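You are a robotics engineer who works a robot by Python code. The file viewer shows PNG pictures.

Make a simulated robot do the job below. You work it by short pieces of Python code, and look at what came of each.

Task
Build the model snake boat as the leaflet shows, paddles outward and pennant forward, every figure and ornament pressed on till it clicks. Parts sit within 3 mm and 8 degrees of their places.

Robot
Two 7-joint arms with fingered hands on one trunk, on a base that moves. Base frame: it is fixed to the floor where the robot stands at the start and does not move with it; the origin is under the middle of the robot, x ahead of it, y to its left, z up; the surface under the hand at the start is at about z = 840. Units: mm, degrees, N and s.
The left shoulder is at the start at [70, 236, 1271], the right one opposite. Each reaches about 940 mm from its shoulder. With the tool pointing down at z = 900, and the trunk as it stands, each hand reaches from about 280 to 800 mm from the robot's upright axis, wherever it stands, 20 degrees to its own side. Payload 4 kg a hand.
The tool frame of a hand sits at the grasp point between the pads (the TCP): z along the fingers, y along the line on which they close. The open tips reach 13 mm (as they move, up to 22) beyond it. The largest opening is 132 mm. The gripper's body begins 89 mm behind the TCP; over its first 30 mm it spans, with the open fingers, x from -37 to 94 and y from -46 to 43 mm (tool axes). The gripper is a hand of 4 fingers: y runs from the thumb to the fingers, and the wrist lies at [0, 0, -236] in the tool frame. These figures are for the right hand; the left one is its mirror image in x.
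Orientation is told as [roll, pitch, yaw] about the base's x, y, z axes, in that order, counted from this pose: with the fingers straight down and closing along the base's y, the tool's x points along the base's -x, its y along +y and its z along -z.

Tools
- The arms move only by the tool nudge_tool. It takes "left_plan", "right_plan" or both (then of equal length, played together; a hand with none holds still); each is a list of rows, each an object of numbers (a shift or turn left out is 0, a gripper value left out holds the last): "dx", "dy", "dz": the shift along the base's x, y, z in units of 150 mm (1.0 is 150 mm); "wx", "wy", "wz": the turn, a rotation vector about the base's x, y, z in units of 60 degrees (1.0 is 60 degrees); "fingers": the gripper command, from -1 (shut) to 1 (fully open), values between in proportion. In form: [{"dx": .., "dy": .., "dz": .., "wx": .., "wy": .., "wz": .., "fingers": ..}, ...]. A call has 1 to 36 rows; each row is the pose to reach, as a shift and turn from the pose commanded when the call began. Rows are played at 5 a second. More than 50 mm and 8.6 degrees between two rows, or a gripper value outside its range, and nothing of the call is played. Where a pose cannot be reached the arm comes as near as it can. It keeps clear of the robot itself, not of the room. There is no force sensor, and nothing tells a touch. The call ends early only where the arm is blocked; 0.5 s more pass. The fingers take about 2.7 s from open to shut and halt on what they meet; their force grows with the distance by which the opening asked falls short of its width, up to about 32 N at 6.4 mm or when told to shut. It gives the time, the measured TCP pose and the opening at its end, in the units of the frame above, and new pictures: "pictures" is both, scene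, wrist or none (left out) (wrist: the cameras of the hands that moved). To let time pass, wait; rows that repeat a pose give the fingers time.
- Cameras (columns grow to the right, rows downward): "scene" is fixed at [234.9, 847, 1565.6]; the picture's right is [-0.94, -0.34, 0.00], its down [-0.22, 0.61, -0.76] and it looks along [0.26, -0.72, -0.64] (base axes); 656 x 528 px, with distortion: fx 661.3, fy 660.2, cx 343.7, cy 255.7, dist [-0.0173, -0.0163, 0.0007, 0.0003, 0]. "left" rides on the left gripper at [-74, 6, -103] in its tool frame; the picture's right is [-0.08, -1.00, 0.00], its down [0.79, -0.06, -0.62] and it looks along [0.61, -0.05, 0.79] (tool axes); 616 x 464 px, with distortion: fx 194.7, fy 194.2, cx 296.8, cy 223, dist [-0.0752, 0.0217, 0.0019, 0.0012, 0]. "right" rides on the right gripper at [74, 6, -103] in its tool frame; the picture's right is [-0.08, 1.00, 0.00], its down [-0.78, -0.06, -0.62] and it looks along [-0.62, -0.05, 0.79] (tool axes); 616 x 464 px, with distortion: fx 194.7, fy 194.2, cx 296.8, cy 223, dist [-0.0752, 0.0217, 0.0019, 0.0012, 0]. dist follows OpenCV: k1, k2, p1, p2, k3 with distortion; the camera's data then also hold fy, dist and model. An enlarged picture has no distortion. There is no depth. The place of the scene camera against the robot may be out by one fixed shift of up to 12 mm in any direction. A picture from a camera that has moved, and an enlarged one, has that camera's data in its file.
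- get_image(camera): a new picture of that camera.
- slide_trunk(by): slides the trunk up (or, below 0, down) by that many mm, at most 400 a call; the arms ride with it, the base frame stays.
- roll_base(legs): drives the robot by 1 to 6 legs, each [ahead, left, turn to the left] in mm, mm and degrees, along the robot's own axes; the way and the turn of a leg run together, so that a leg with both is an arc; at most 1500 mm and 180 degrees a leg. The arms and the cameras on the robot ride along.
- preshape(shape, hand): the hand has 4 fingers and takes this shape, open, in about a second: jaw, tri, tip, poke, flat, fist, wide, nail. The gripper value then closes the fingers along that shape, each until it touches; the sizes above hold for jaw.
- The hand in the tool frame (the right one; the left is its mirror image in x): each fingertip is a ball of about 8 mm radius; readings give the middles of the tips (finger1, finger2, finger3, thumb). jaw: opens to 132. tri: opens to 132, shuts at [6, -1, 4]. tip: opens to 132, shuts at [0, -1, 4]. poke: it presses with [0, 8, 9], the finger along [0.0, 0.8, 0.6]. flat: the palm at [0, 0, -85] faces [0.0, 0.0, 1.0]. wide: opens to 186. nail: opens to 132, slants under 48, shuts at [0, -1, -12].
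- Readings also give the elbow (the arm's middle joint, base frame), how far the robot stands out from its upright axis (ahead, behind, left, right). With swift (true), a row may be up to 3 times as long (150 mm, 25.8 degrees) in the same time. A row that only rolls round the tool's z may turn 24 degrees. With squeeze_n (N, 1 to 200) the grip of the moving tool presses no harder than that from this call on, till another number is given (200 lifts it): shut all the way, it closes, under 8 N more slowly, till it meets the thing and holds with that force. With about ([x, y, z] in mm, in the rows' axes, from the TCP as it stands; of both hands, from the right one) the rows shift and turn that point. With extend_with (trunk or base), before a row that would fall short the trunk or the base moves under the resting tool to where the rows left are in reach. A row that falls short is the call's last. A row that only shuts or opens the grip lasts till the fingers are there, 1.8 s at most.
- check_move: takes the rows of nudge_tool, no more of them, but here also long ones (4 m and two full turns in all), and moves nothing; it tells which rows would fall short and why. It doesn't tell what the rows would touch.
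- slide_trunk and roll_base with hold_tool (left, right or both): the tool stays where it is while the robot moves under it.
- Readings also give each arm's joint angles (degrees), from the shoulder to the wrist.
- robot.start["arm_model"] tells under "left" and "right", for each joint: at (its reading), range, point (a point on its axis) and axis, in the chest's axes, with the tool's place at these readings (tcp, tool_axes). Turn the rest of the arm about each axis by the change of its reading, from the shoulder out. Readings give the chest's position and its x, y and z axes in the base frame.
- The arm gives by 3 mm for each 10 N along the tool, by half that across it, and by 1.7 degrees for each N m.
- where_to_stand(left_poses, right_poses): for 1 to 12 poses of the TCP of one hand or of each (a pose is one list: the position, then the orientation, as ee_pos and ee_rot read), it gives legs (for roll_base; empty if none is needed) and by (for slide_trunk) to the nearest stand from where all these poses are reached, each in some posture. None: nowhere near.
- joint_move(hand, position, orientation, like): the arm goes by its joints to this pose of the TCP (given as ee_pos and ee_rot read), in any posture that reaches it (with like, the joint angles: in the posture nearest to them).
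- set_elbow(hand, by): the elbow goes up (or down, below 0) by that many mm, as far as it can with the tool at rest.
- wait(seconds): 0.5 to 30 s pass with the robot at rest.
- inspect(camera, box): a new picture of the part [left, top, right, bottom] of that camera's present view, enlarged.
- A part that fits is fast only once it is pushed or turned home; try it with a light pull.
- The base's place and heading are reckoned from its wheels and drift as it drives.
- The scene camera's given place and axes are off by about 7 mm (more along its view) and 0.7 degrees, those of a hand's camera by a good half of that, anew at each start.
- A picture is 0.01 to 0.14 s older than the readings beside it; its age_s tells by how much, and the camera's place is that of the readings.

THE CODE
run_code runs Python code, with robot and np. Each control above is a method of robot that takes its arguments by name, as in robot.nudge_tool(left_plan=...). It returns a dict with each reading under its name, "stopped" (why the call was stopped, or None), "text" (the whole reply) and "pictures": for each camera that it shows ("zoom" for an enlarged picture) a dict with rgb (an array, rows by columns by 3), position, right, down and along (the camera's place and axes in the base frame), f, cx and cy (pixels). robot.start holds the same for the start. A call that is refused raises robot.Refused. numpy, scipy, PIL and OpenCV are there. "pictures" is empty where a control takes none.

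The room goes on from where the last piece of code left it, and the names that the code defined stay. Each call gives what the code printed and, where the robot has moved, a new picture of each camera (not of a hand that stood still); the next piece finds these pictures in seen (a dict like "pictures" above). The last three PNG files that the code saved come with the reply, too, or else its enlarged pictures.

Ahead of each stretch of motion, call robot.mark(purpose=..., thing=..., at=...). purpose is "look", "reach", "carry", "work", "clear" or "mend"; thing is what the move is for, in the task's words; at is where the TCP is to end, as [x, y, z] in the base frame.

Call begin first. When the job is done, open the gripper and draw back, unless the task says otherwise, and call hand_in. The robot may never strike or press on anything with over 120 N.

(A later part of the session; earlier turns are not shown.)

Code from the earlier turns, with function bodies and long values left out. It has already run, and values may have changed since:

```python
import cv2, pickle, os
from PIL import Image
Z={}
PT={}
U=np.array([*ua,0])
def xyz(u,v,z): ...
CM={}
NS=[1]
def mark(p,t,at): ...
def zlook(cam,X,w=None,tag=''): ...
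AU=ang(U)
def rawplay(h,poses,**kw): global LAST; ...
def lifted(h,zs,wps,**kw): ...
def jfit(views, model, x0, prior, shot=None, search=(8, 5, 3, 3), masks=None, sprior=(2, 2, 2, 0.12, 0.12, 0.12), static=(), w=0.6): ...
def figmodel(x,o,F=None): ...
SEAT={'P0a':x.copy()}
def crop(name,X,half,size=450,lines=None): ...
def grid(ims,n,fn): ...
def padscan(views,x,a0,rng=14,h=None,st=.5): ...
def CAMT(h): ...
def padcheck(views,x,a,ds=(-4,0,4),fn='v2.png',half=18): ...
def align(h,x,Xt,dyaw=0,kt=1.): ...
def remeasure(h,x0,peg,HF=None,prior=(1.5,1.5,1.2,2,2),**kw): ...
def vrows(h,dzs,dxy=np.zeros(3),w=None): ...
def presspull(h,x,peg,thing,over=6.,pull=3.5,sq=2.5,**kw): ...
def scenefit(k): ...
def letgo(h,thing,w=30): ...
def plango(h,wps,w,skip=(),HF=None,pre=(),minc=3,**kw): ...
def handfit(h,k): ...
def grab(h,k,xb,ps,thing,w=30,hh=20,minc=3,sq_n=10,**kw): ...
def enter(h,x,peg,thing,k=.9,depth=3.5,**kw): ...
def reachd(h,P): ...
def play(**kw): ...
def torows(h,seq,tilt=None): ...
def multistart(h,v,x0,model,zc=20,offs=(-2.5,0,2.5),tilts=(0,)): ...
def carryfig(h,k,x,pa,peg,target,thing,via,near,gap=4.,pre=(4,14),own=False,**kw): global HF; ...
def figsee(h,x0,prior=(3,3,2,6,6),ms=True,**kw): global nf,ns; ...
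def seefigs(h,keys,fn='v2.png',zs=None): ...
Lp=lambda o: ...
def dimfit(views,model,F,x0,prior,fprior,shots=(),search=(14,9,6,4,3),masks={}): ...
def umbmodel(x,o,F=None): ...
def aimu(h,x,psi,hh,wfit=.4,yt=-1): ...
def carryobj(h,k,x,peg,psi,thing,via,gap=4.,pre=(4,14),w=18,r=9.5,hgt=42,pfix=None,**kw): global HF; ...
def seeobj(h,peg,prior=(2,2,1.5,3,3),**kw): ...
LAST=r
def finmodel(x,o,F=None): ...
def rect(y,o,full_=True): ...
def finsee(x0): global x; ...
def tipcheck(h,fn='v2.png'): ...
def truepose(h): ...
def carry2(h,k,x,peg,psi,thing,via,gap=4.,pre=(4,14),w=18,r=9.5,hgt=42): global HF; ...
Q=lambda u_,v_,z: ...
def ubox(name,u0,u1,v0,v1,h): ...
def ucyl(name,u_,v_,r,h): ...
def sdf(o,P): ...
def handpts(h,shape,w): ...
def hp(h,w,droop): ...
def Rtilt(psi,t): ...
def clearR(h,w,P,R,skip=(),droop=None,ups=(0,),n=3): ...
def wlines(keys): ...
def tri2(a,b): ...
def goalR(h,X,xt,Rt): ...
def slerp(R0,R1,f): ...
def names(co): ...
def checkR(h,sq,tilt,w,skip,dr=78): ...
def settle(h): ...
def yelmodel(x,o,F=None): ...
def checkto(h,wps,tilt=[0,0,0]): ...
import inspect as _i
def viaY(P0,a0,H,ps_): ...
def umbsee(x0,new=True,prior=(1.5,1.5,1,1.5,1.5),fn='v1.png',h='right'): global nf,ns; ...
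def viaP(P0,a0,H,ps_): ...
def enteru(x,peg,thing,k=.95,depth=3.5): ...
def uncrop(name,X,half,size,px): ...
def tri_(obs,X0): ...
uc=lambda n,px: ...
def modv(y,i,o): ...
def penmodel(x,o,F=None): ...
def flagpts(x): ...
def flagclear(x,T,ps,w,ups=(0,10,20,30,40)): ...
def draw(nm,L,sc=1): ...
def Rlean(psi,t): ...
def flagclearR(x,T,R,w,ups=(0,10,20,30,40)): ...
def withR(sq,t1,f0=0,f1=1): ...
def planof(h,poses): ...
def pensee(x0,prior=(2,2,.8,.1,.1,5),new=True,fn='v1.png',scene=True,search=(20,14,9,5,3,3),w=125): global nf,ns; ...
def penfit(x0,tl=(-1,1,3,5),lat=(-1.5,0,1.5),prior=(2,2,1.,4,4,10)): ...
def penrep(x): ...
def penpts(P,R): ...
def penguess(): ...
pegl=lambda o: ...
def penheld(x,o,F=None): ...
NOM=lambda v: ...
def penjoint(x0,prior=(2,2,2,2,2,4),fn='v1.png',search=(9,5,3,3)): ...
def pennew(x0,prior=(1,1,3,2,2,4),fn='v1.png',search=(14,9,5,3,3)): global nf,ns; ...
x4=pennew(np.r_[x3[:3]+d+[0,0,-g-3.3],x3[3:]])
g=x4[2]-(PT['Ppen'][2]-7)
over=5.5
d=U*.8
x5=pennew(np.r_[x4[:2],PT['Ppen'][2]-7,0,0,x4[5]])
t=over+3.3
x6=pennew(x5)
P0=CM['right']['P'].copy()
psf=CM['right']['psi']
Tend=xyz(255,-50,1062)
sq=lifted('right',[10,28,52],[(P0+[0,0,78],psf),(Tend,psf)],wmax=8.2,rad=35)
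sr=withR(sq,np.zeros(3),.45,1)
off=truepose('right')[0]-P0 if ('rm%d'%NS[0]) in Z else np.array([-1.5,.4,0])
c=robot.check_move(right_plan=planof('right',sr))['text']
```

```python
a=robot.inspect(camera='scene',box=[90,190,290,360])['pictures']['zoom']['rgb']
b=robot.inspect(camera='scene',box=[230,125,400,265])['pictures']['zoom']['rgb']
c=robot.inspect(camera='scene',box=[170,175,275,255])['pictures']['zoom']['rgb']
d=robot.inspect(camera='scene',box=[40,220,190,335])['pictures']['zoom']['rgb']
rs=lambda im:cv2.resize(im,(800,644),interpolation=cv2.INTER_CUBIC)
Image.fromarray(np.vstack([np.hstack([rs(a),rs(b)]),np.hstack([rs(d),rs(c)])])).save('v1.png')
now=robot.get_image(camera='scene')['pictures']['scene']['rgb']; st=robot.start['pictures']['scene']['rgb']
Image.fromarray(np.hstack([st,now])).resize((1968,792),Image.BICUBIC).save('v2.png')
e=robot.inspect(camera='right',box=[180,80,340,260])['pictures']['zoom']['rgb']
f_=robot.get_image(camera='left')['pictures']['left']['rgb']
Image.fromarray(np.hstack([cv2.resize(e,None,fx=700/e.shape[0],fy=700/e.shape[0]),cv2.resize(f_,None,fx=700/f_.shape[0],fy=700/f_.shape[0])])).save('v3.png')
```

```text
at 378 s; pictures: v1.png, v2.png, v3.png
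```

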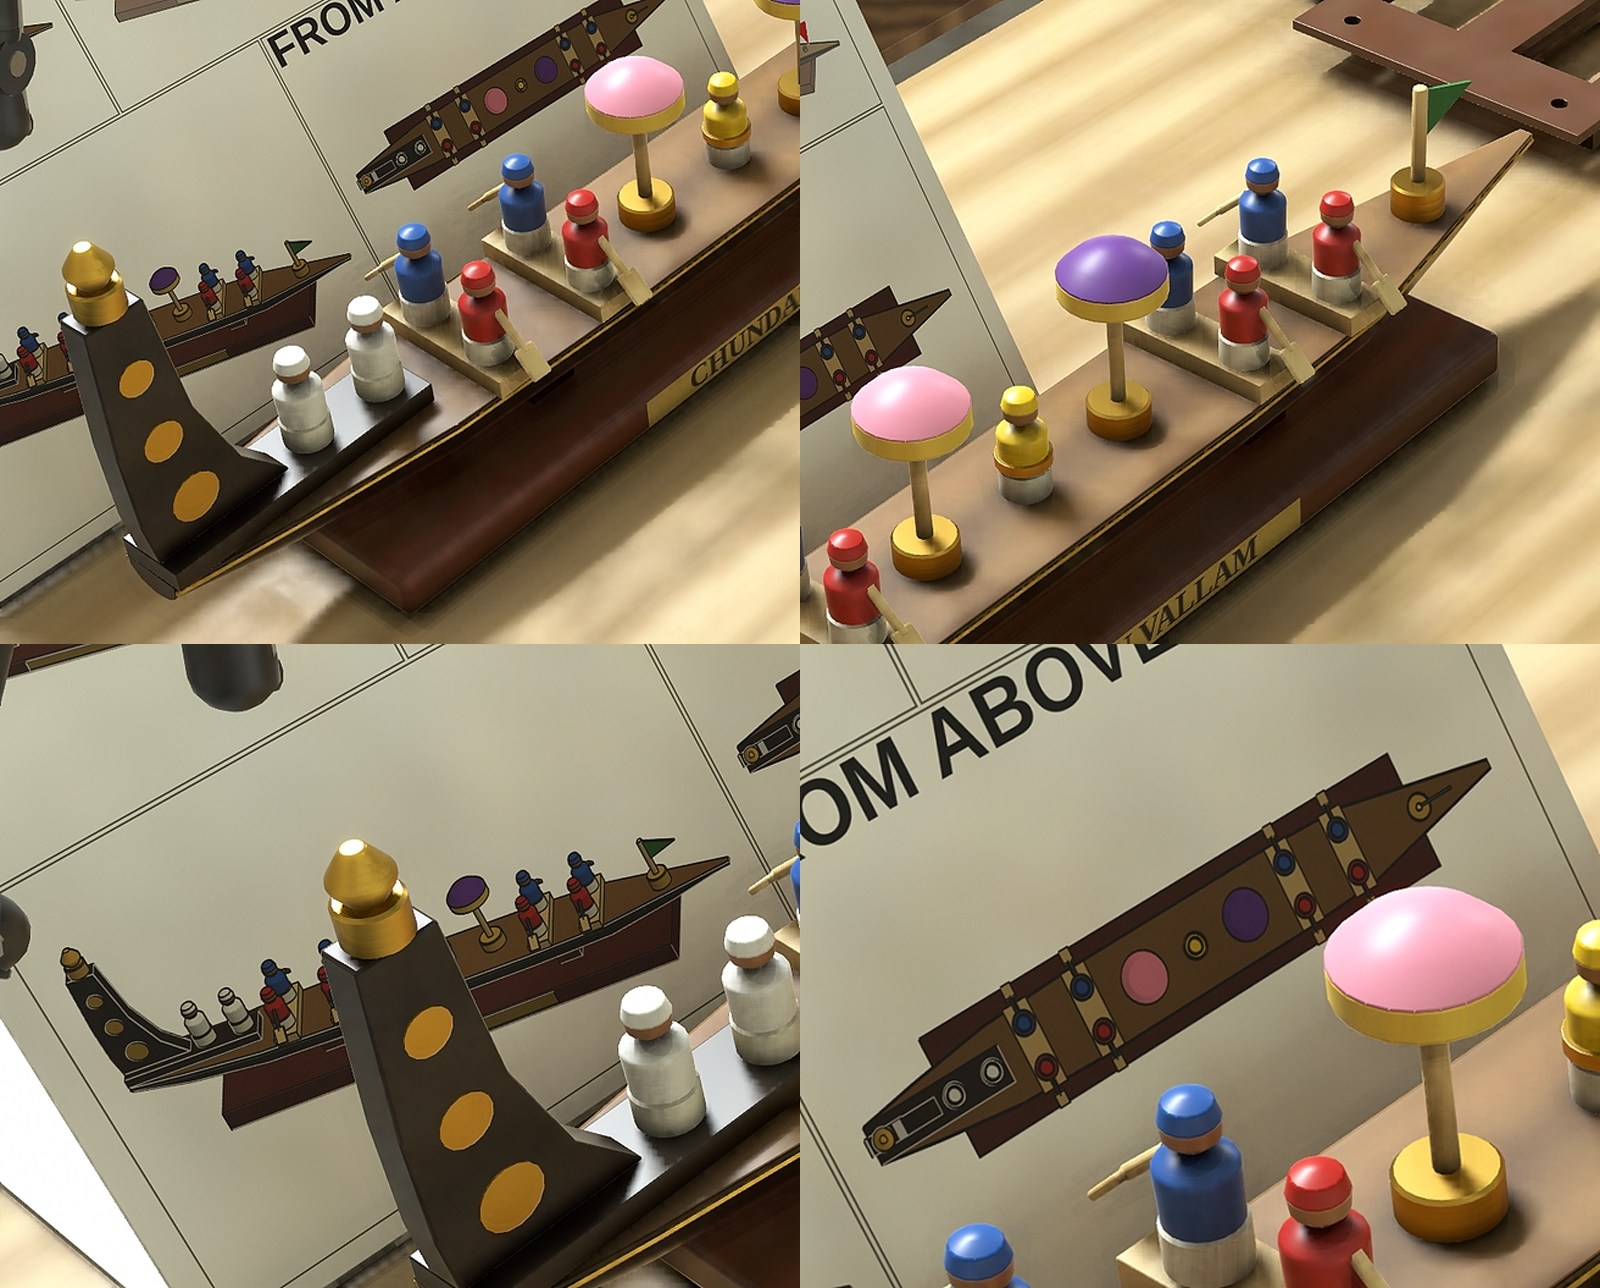

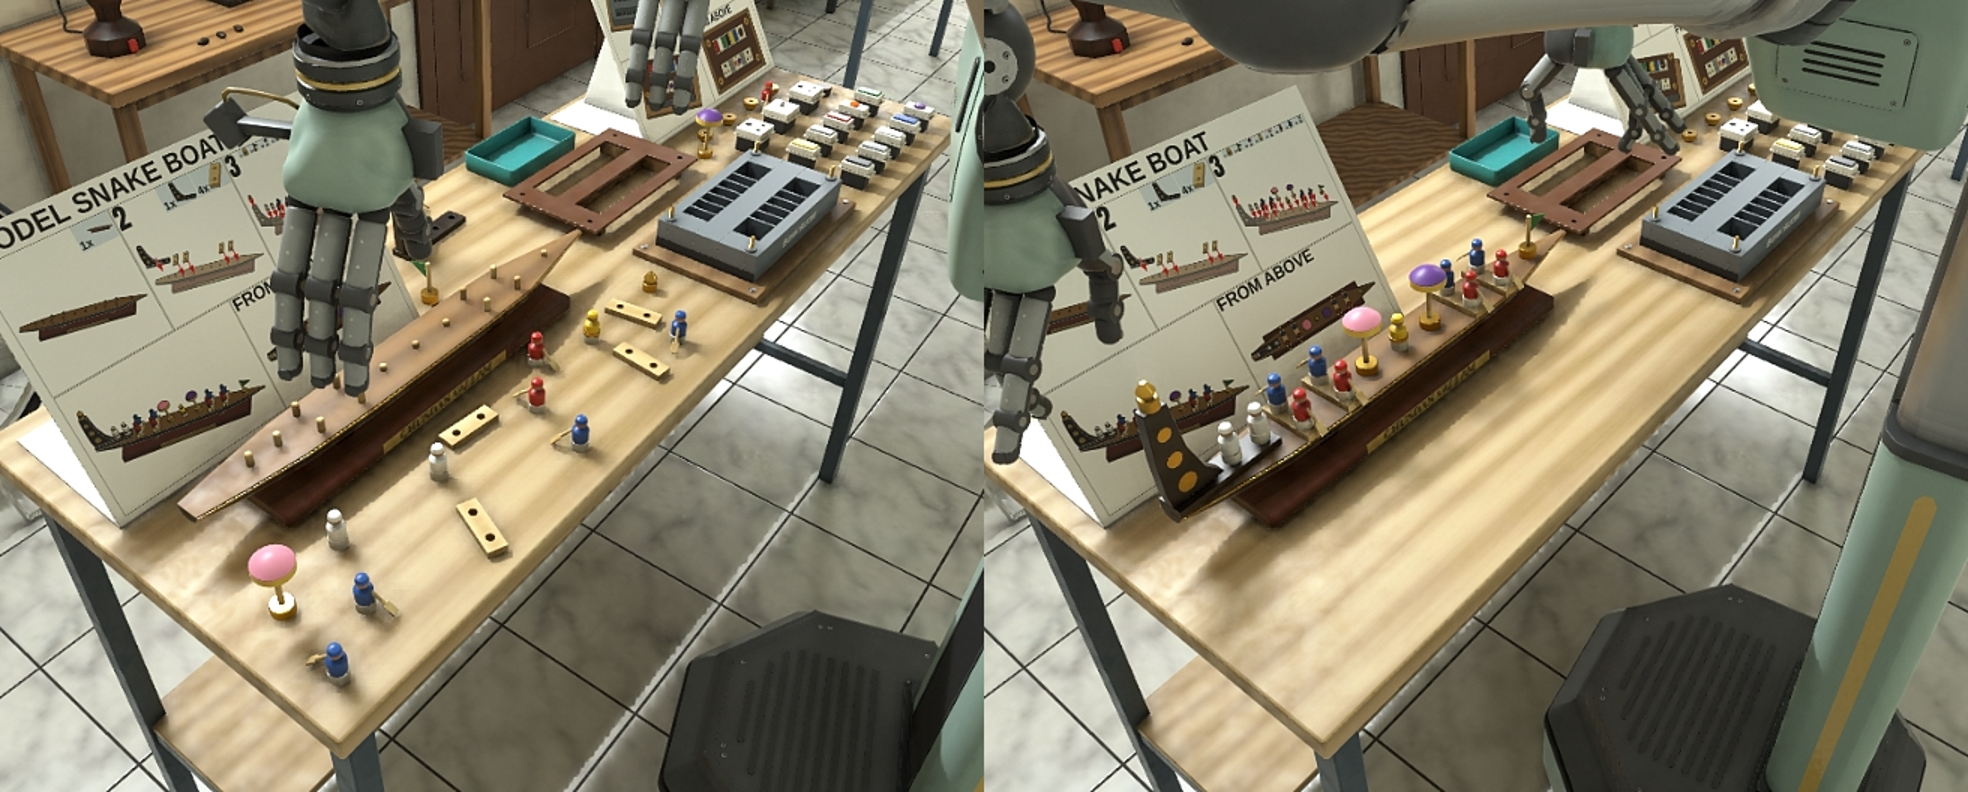

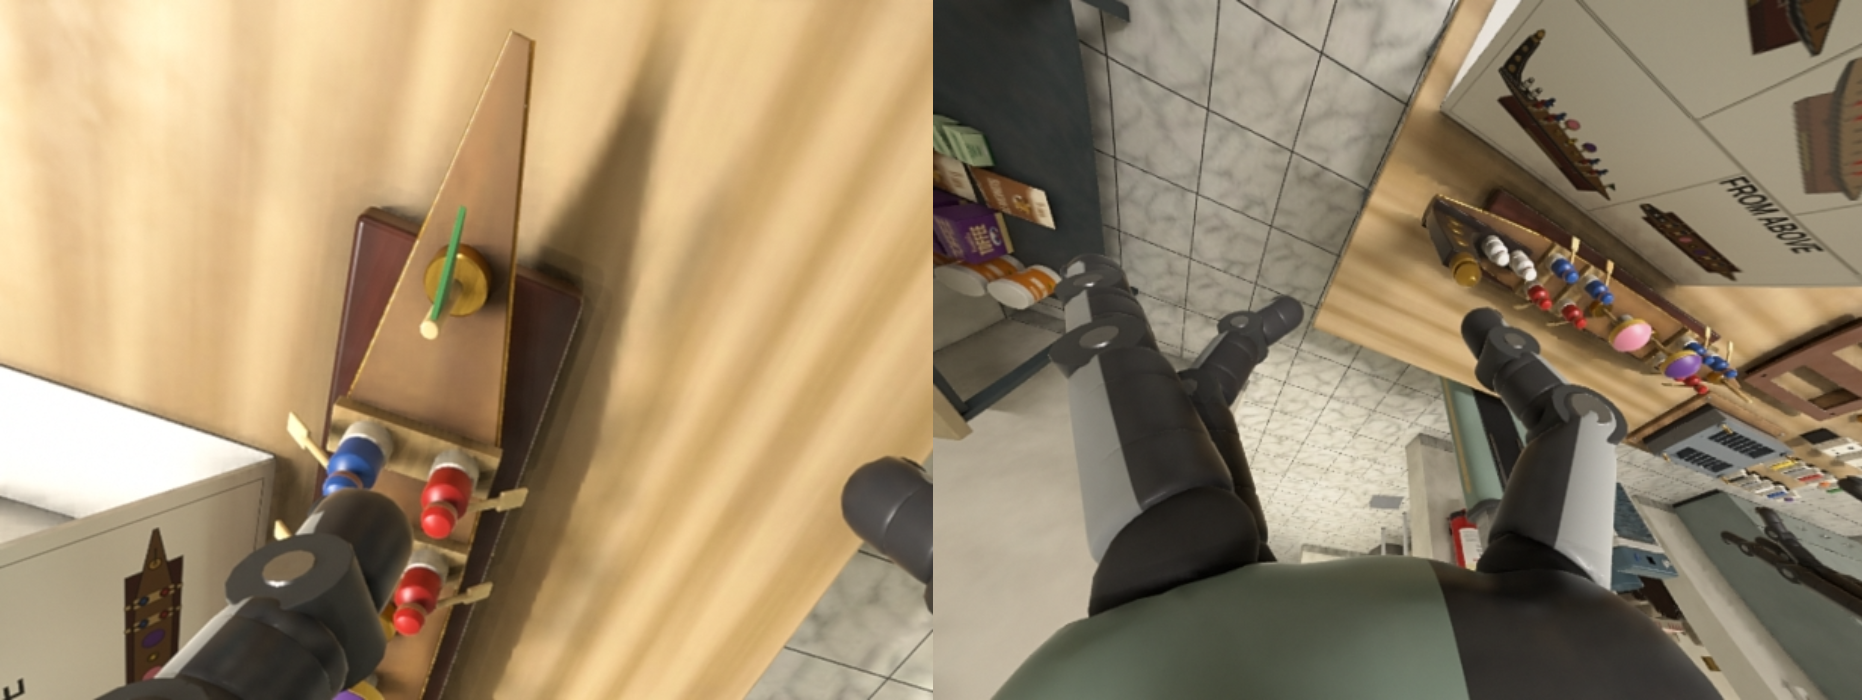

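```python
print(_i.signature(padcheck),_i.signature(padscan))
ims=[]
for k in ['P0a','P0b','P1f','P1n','P2f','P2n','Ppink','Pyel','Ppur','P3f','P3n','P4f','P4n','Pfin','Ppen']:
    B=PT[k]-[0,0,7.]; m={'Ppink':umbmodel,'Ppur':umbmodel,'Pyel':yelmodel,'Pfin':finmodel,'Ppen':penheld}.get(k,figmodel)
    zc={'Ppink':38,'Ppur':38,'Ppen':28}.get(k,20); n=zlook('scene',B+[0,0,zc],tag='fin'+k)
    x0=np.r_[B,0,0,AU] if k=='Ppen' else np.r_[B,0,0]; pr=np.array([.4,.4,3,2,2,4.][:len(x0)])
    xx,info=jfit([n],m,x0,pr,masks={n:NOM(n)},search=(7,4,3))
    print(k,'off',np.round(xx[:3]-B,1),'tilt',np.round(xx[3:5],1),('flag %.1f'%(xx[5]-AU) if k=='Ppen' else ''),info.split()[1:3])
    ims.append(crop(n,B+[0,0,zc],zc+12,300,lines=lambda o:m(xx,o)))
grid(ims,5,'v1.png')
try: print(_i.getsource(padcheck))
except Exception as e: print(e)
```

```text
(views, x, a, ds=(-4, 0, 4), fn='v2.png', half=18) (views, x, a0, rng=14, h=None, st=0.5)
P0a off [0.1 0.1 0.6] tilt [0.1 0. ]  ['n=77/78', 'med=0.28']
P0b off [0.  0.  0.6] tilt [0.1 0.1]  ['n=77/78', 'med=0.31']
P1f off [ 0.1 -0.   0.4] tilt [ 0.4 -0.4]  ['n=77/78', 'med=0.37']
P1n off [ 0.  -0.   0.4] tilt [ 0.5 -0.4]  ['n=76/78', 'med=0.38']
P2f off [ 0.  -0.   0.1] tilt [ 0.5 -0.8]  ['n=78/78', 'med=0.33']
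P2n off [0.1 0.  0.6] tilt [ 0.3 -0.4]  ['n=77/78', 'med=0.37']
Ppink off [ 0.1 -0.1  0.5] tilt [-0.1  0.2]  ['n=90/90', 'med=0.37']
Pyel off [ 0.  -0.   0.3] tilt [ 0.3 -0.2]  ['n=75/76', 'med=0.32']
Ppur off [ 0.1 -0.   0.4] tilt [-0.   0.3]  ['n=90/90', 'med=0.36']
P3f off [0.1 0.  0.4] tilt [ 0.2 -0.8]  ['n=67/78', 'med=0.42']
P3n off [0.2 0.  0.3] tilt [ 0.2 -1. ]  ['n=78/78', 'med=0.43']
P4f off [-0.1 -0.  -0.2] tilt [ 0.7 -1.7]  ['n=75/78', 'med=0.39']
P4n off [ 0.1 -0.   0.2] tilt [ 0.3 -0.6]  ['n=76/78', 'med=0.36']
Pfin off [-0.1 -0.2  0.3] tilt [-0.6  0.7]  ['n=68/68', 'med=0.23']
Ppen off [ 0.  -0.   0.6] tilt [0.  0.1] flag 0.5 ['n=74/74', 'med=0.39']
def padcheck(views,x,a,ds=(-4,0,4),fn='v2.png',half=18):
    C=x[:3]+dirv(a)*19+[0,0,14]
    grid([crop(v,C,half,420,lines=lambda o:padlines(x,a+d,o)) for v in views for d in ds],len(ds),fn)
at 378 s; pictures: v1.png
```

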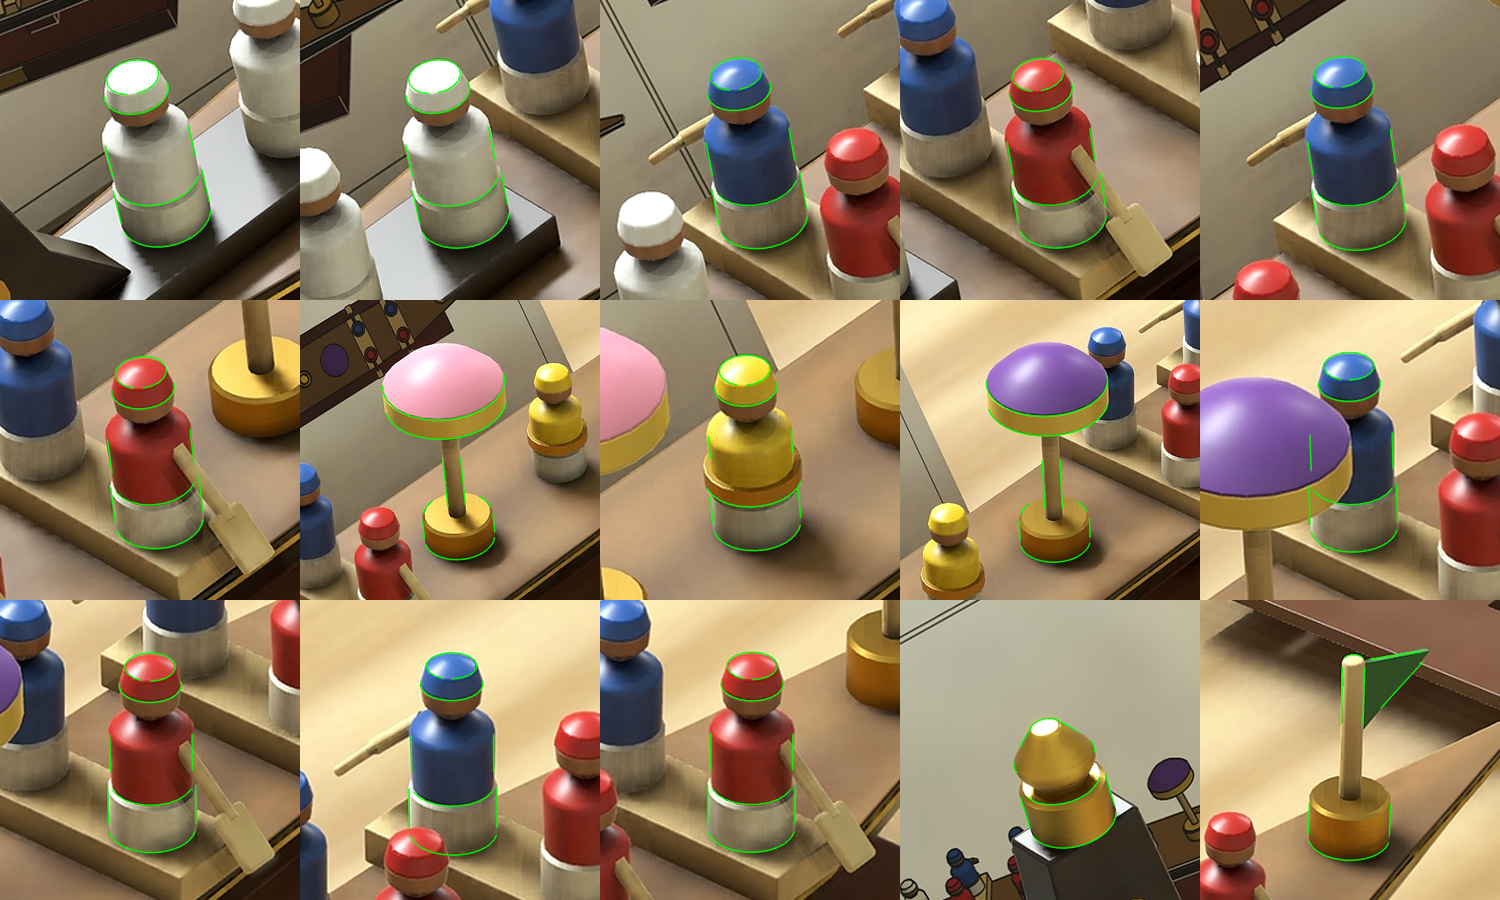

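Request:
hand_in()

```text
Handed in.
```

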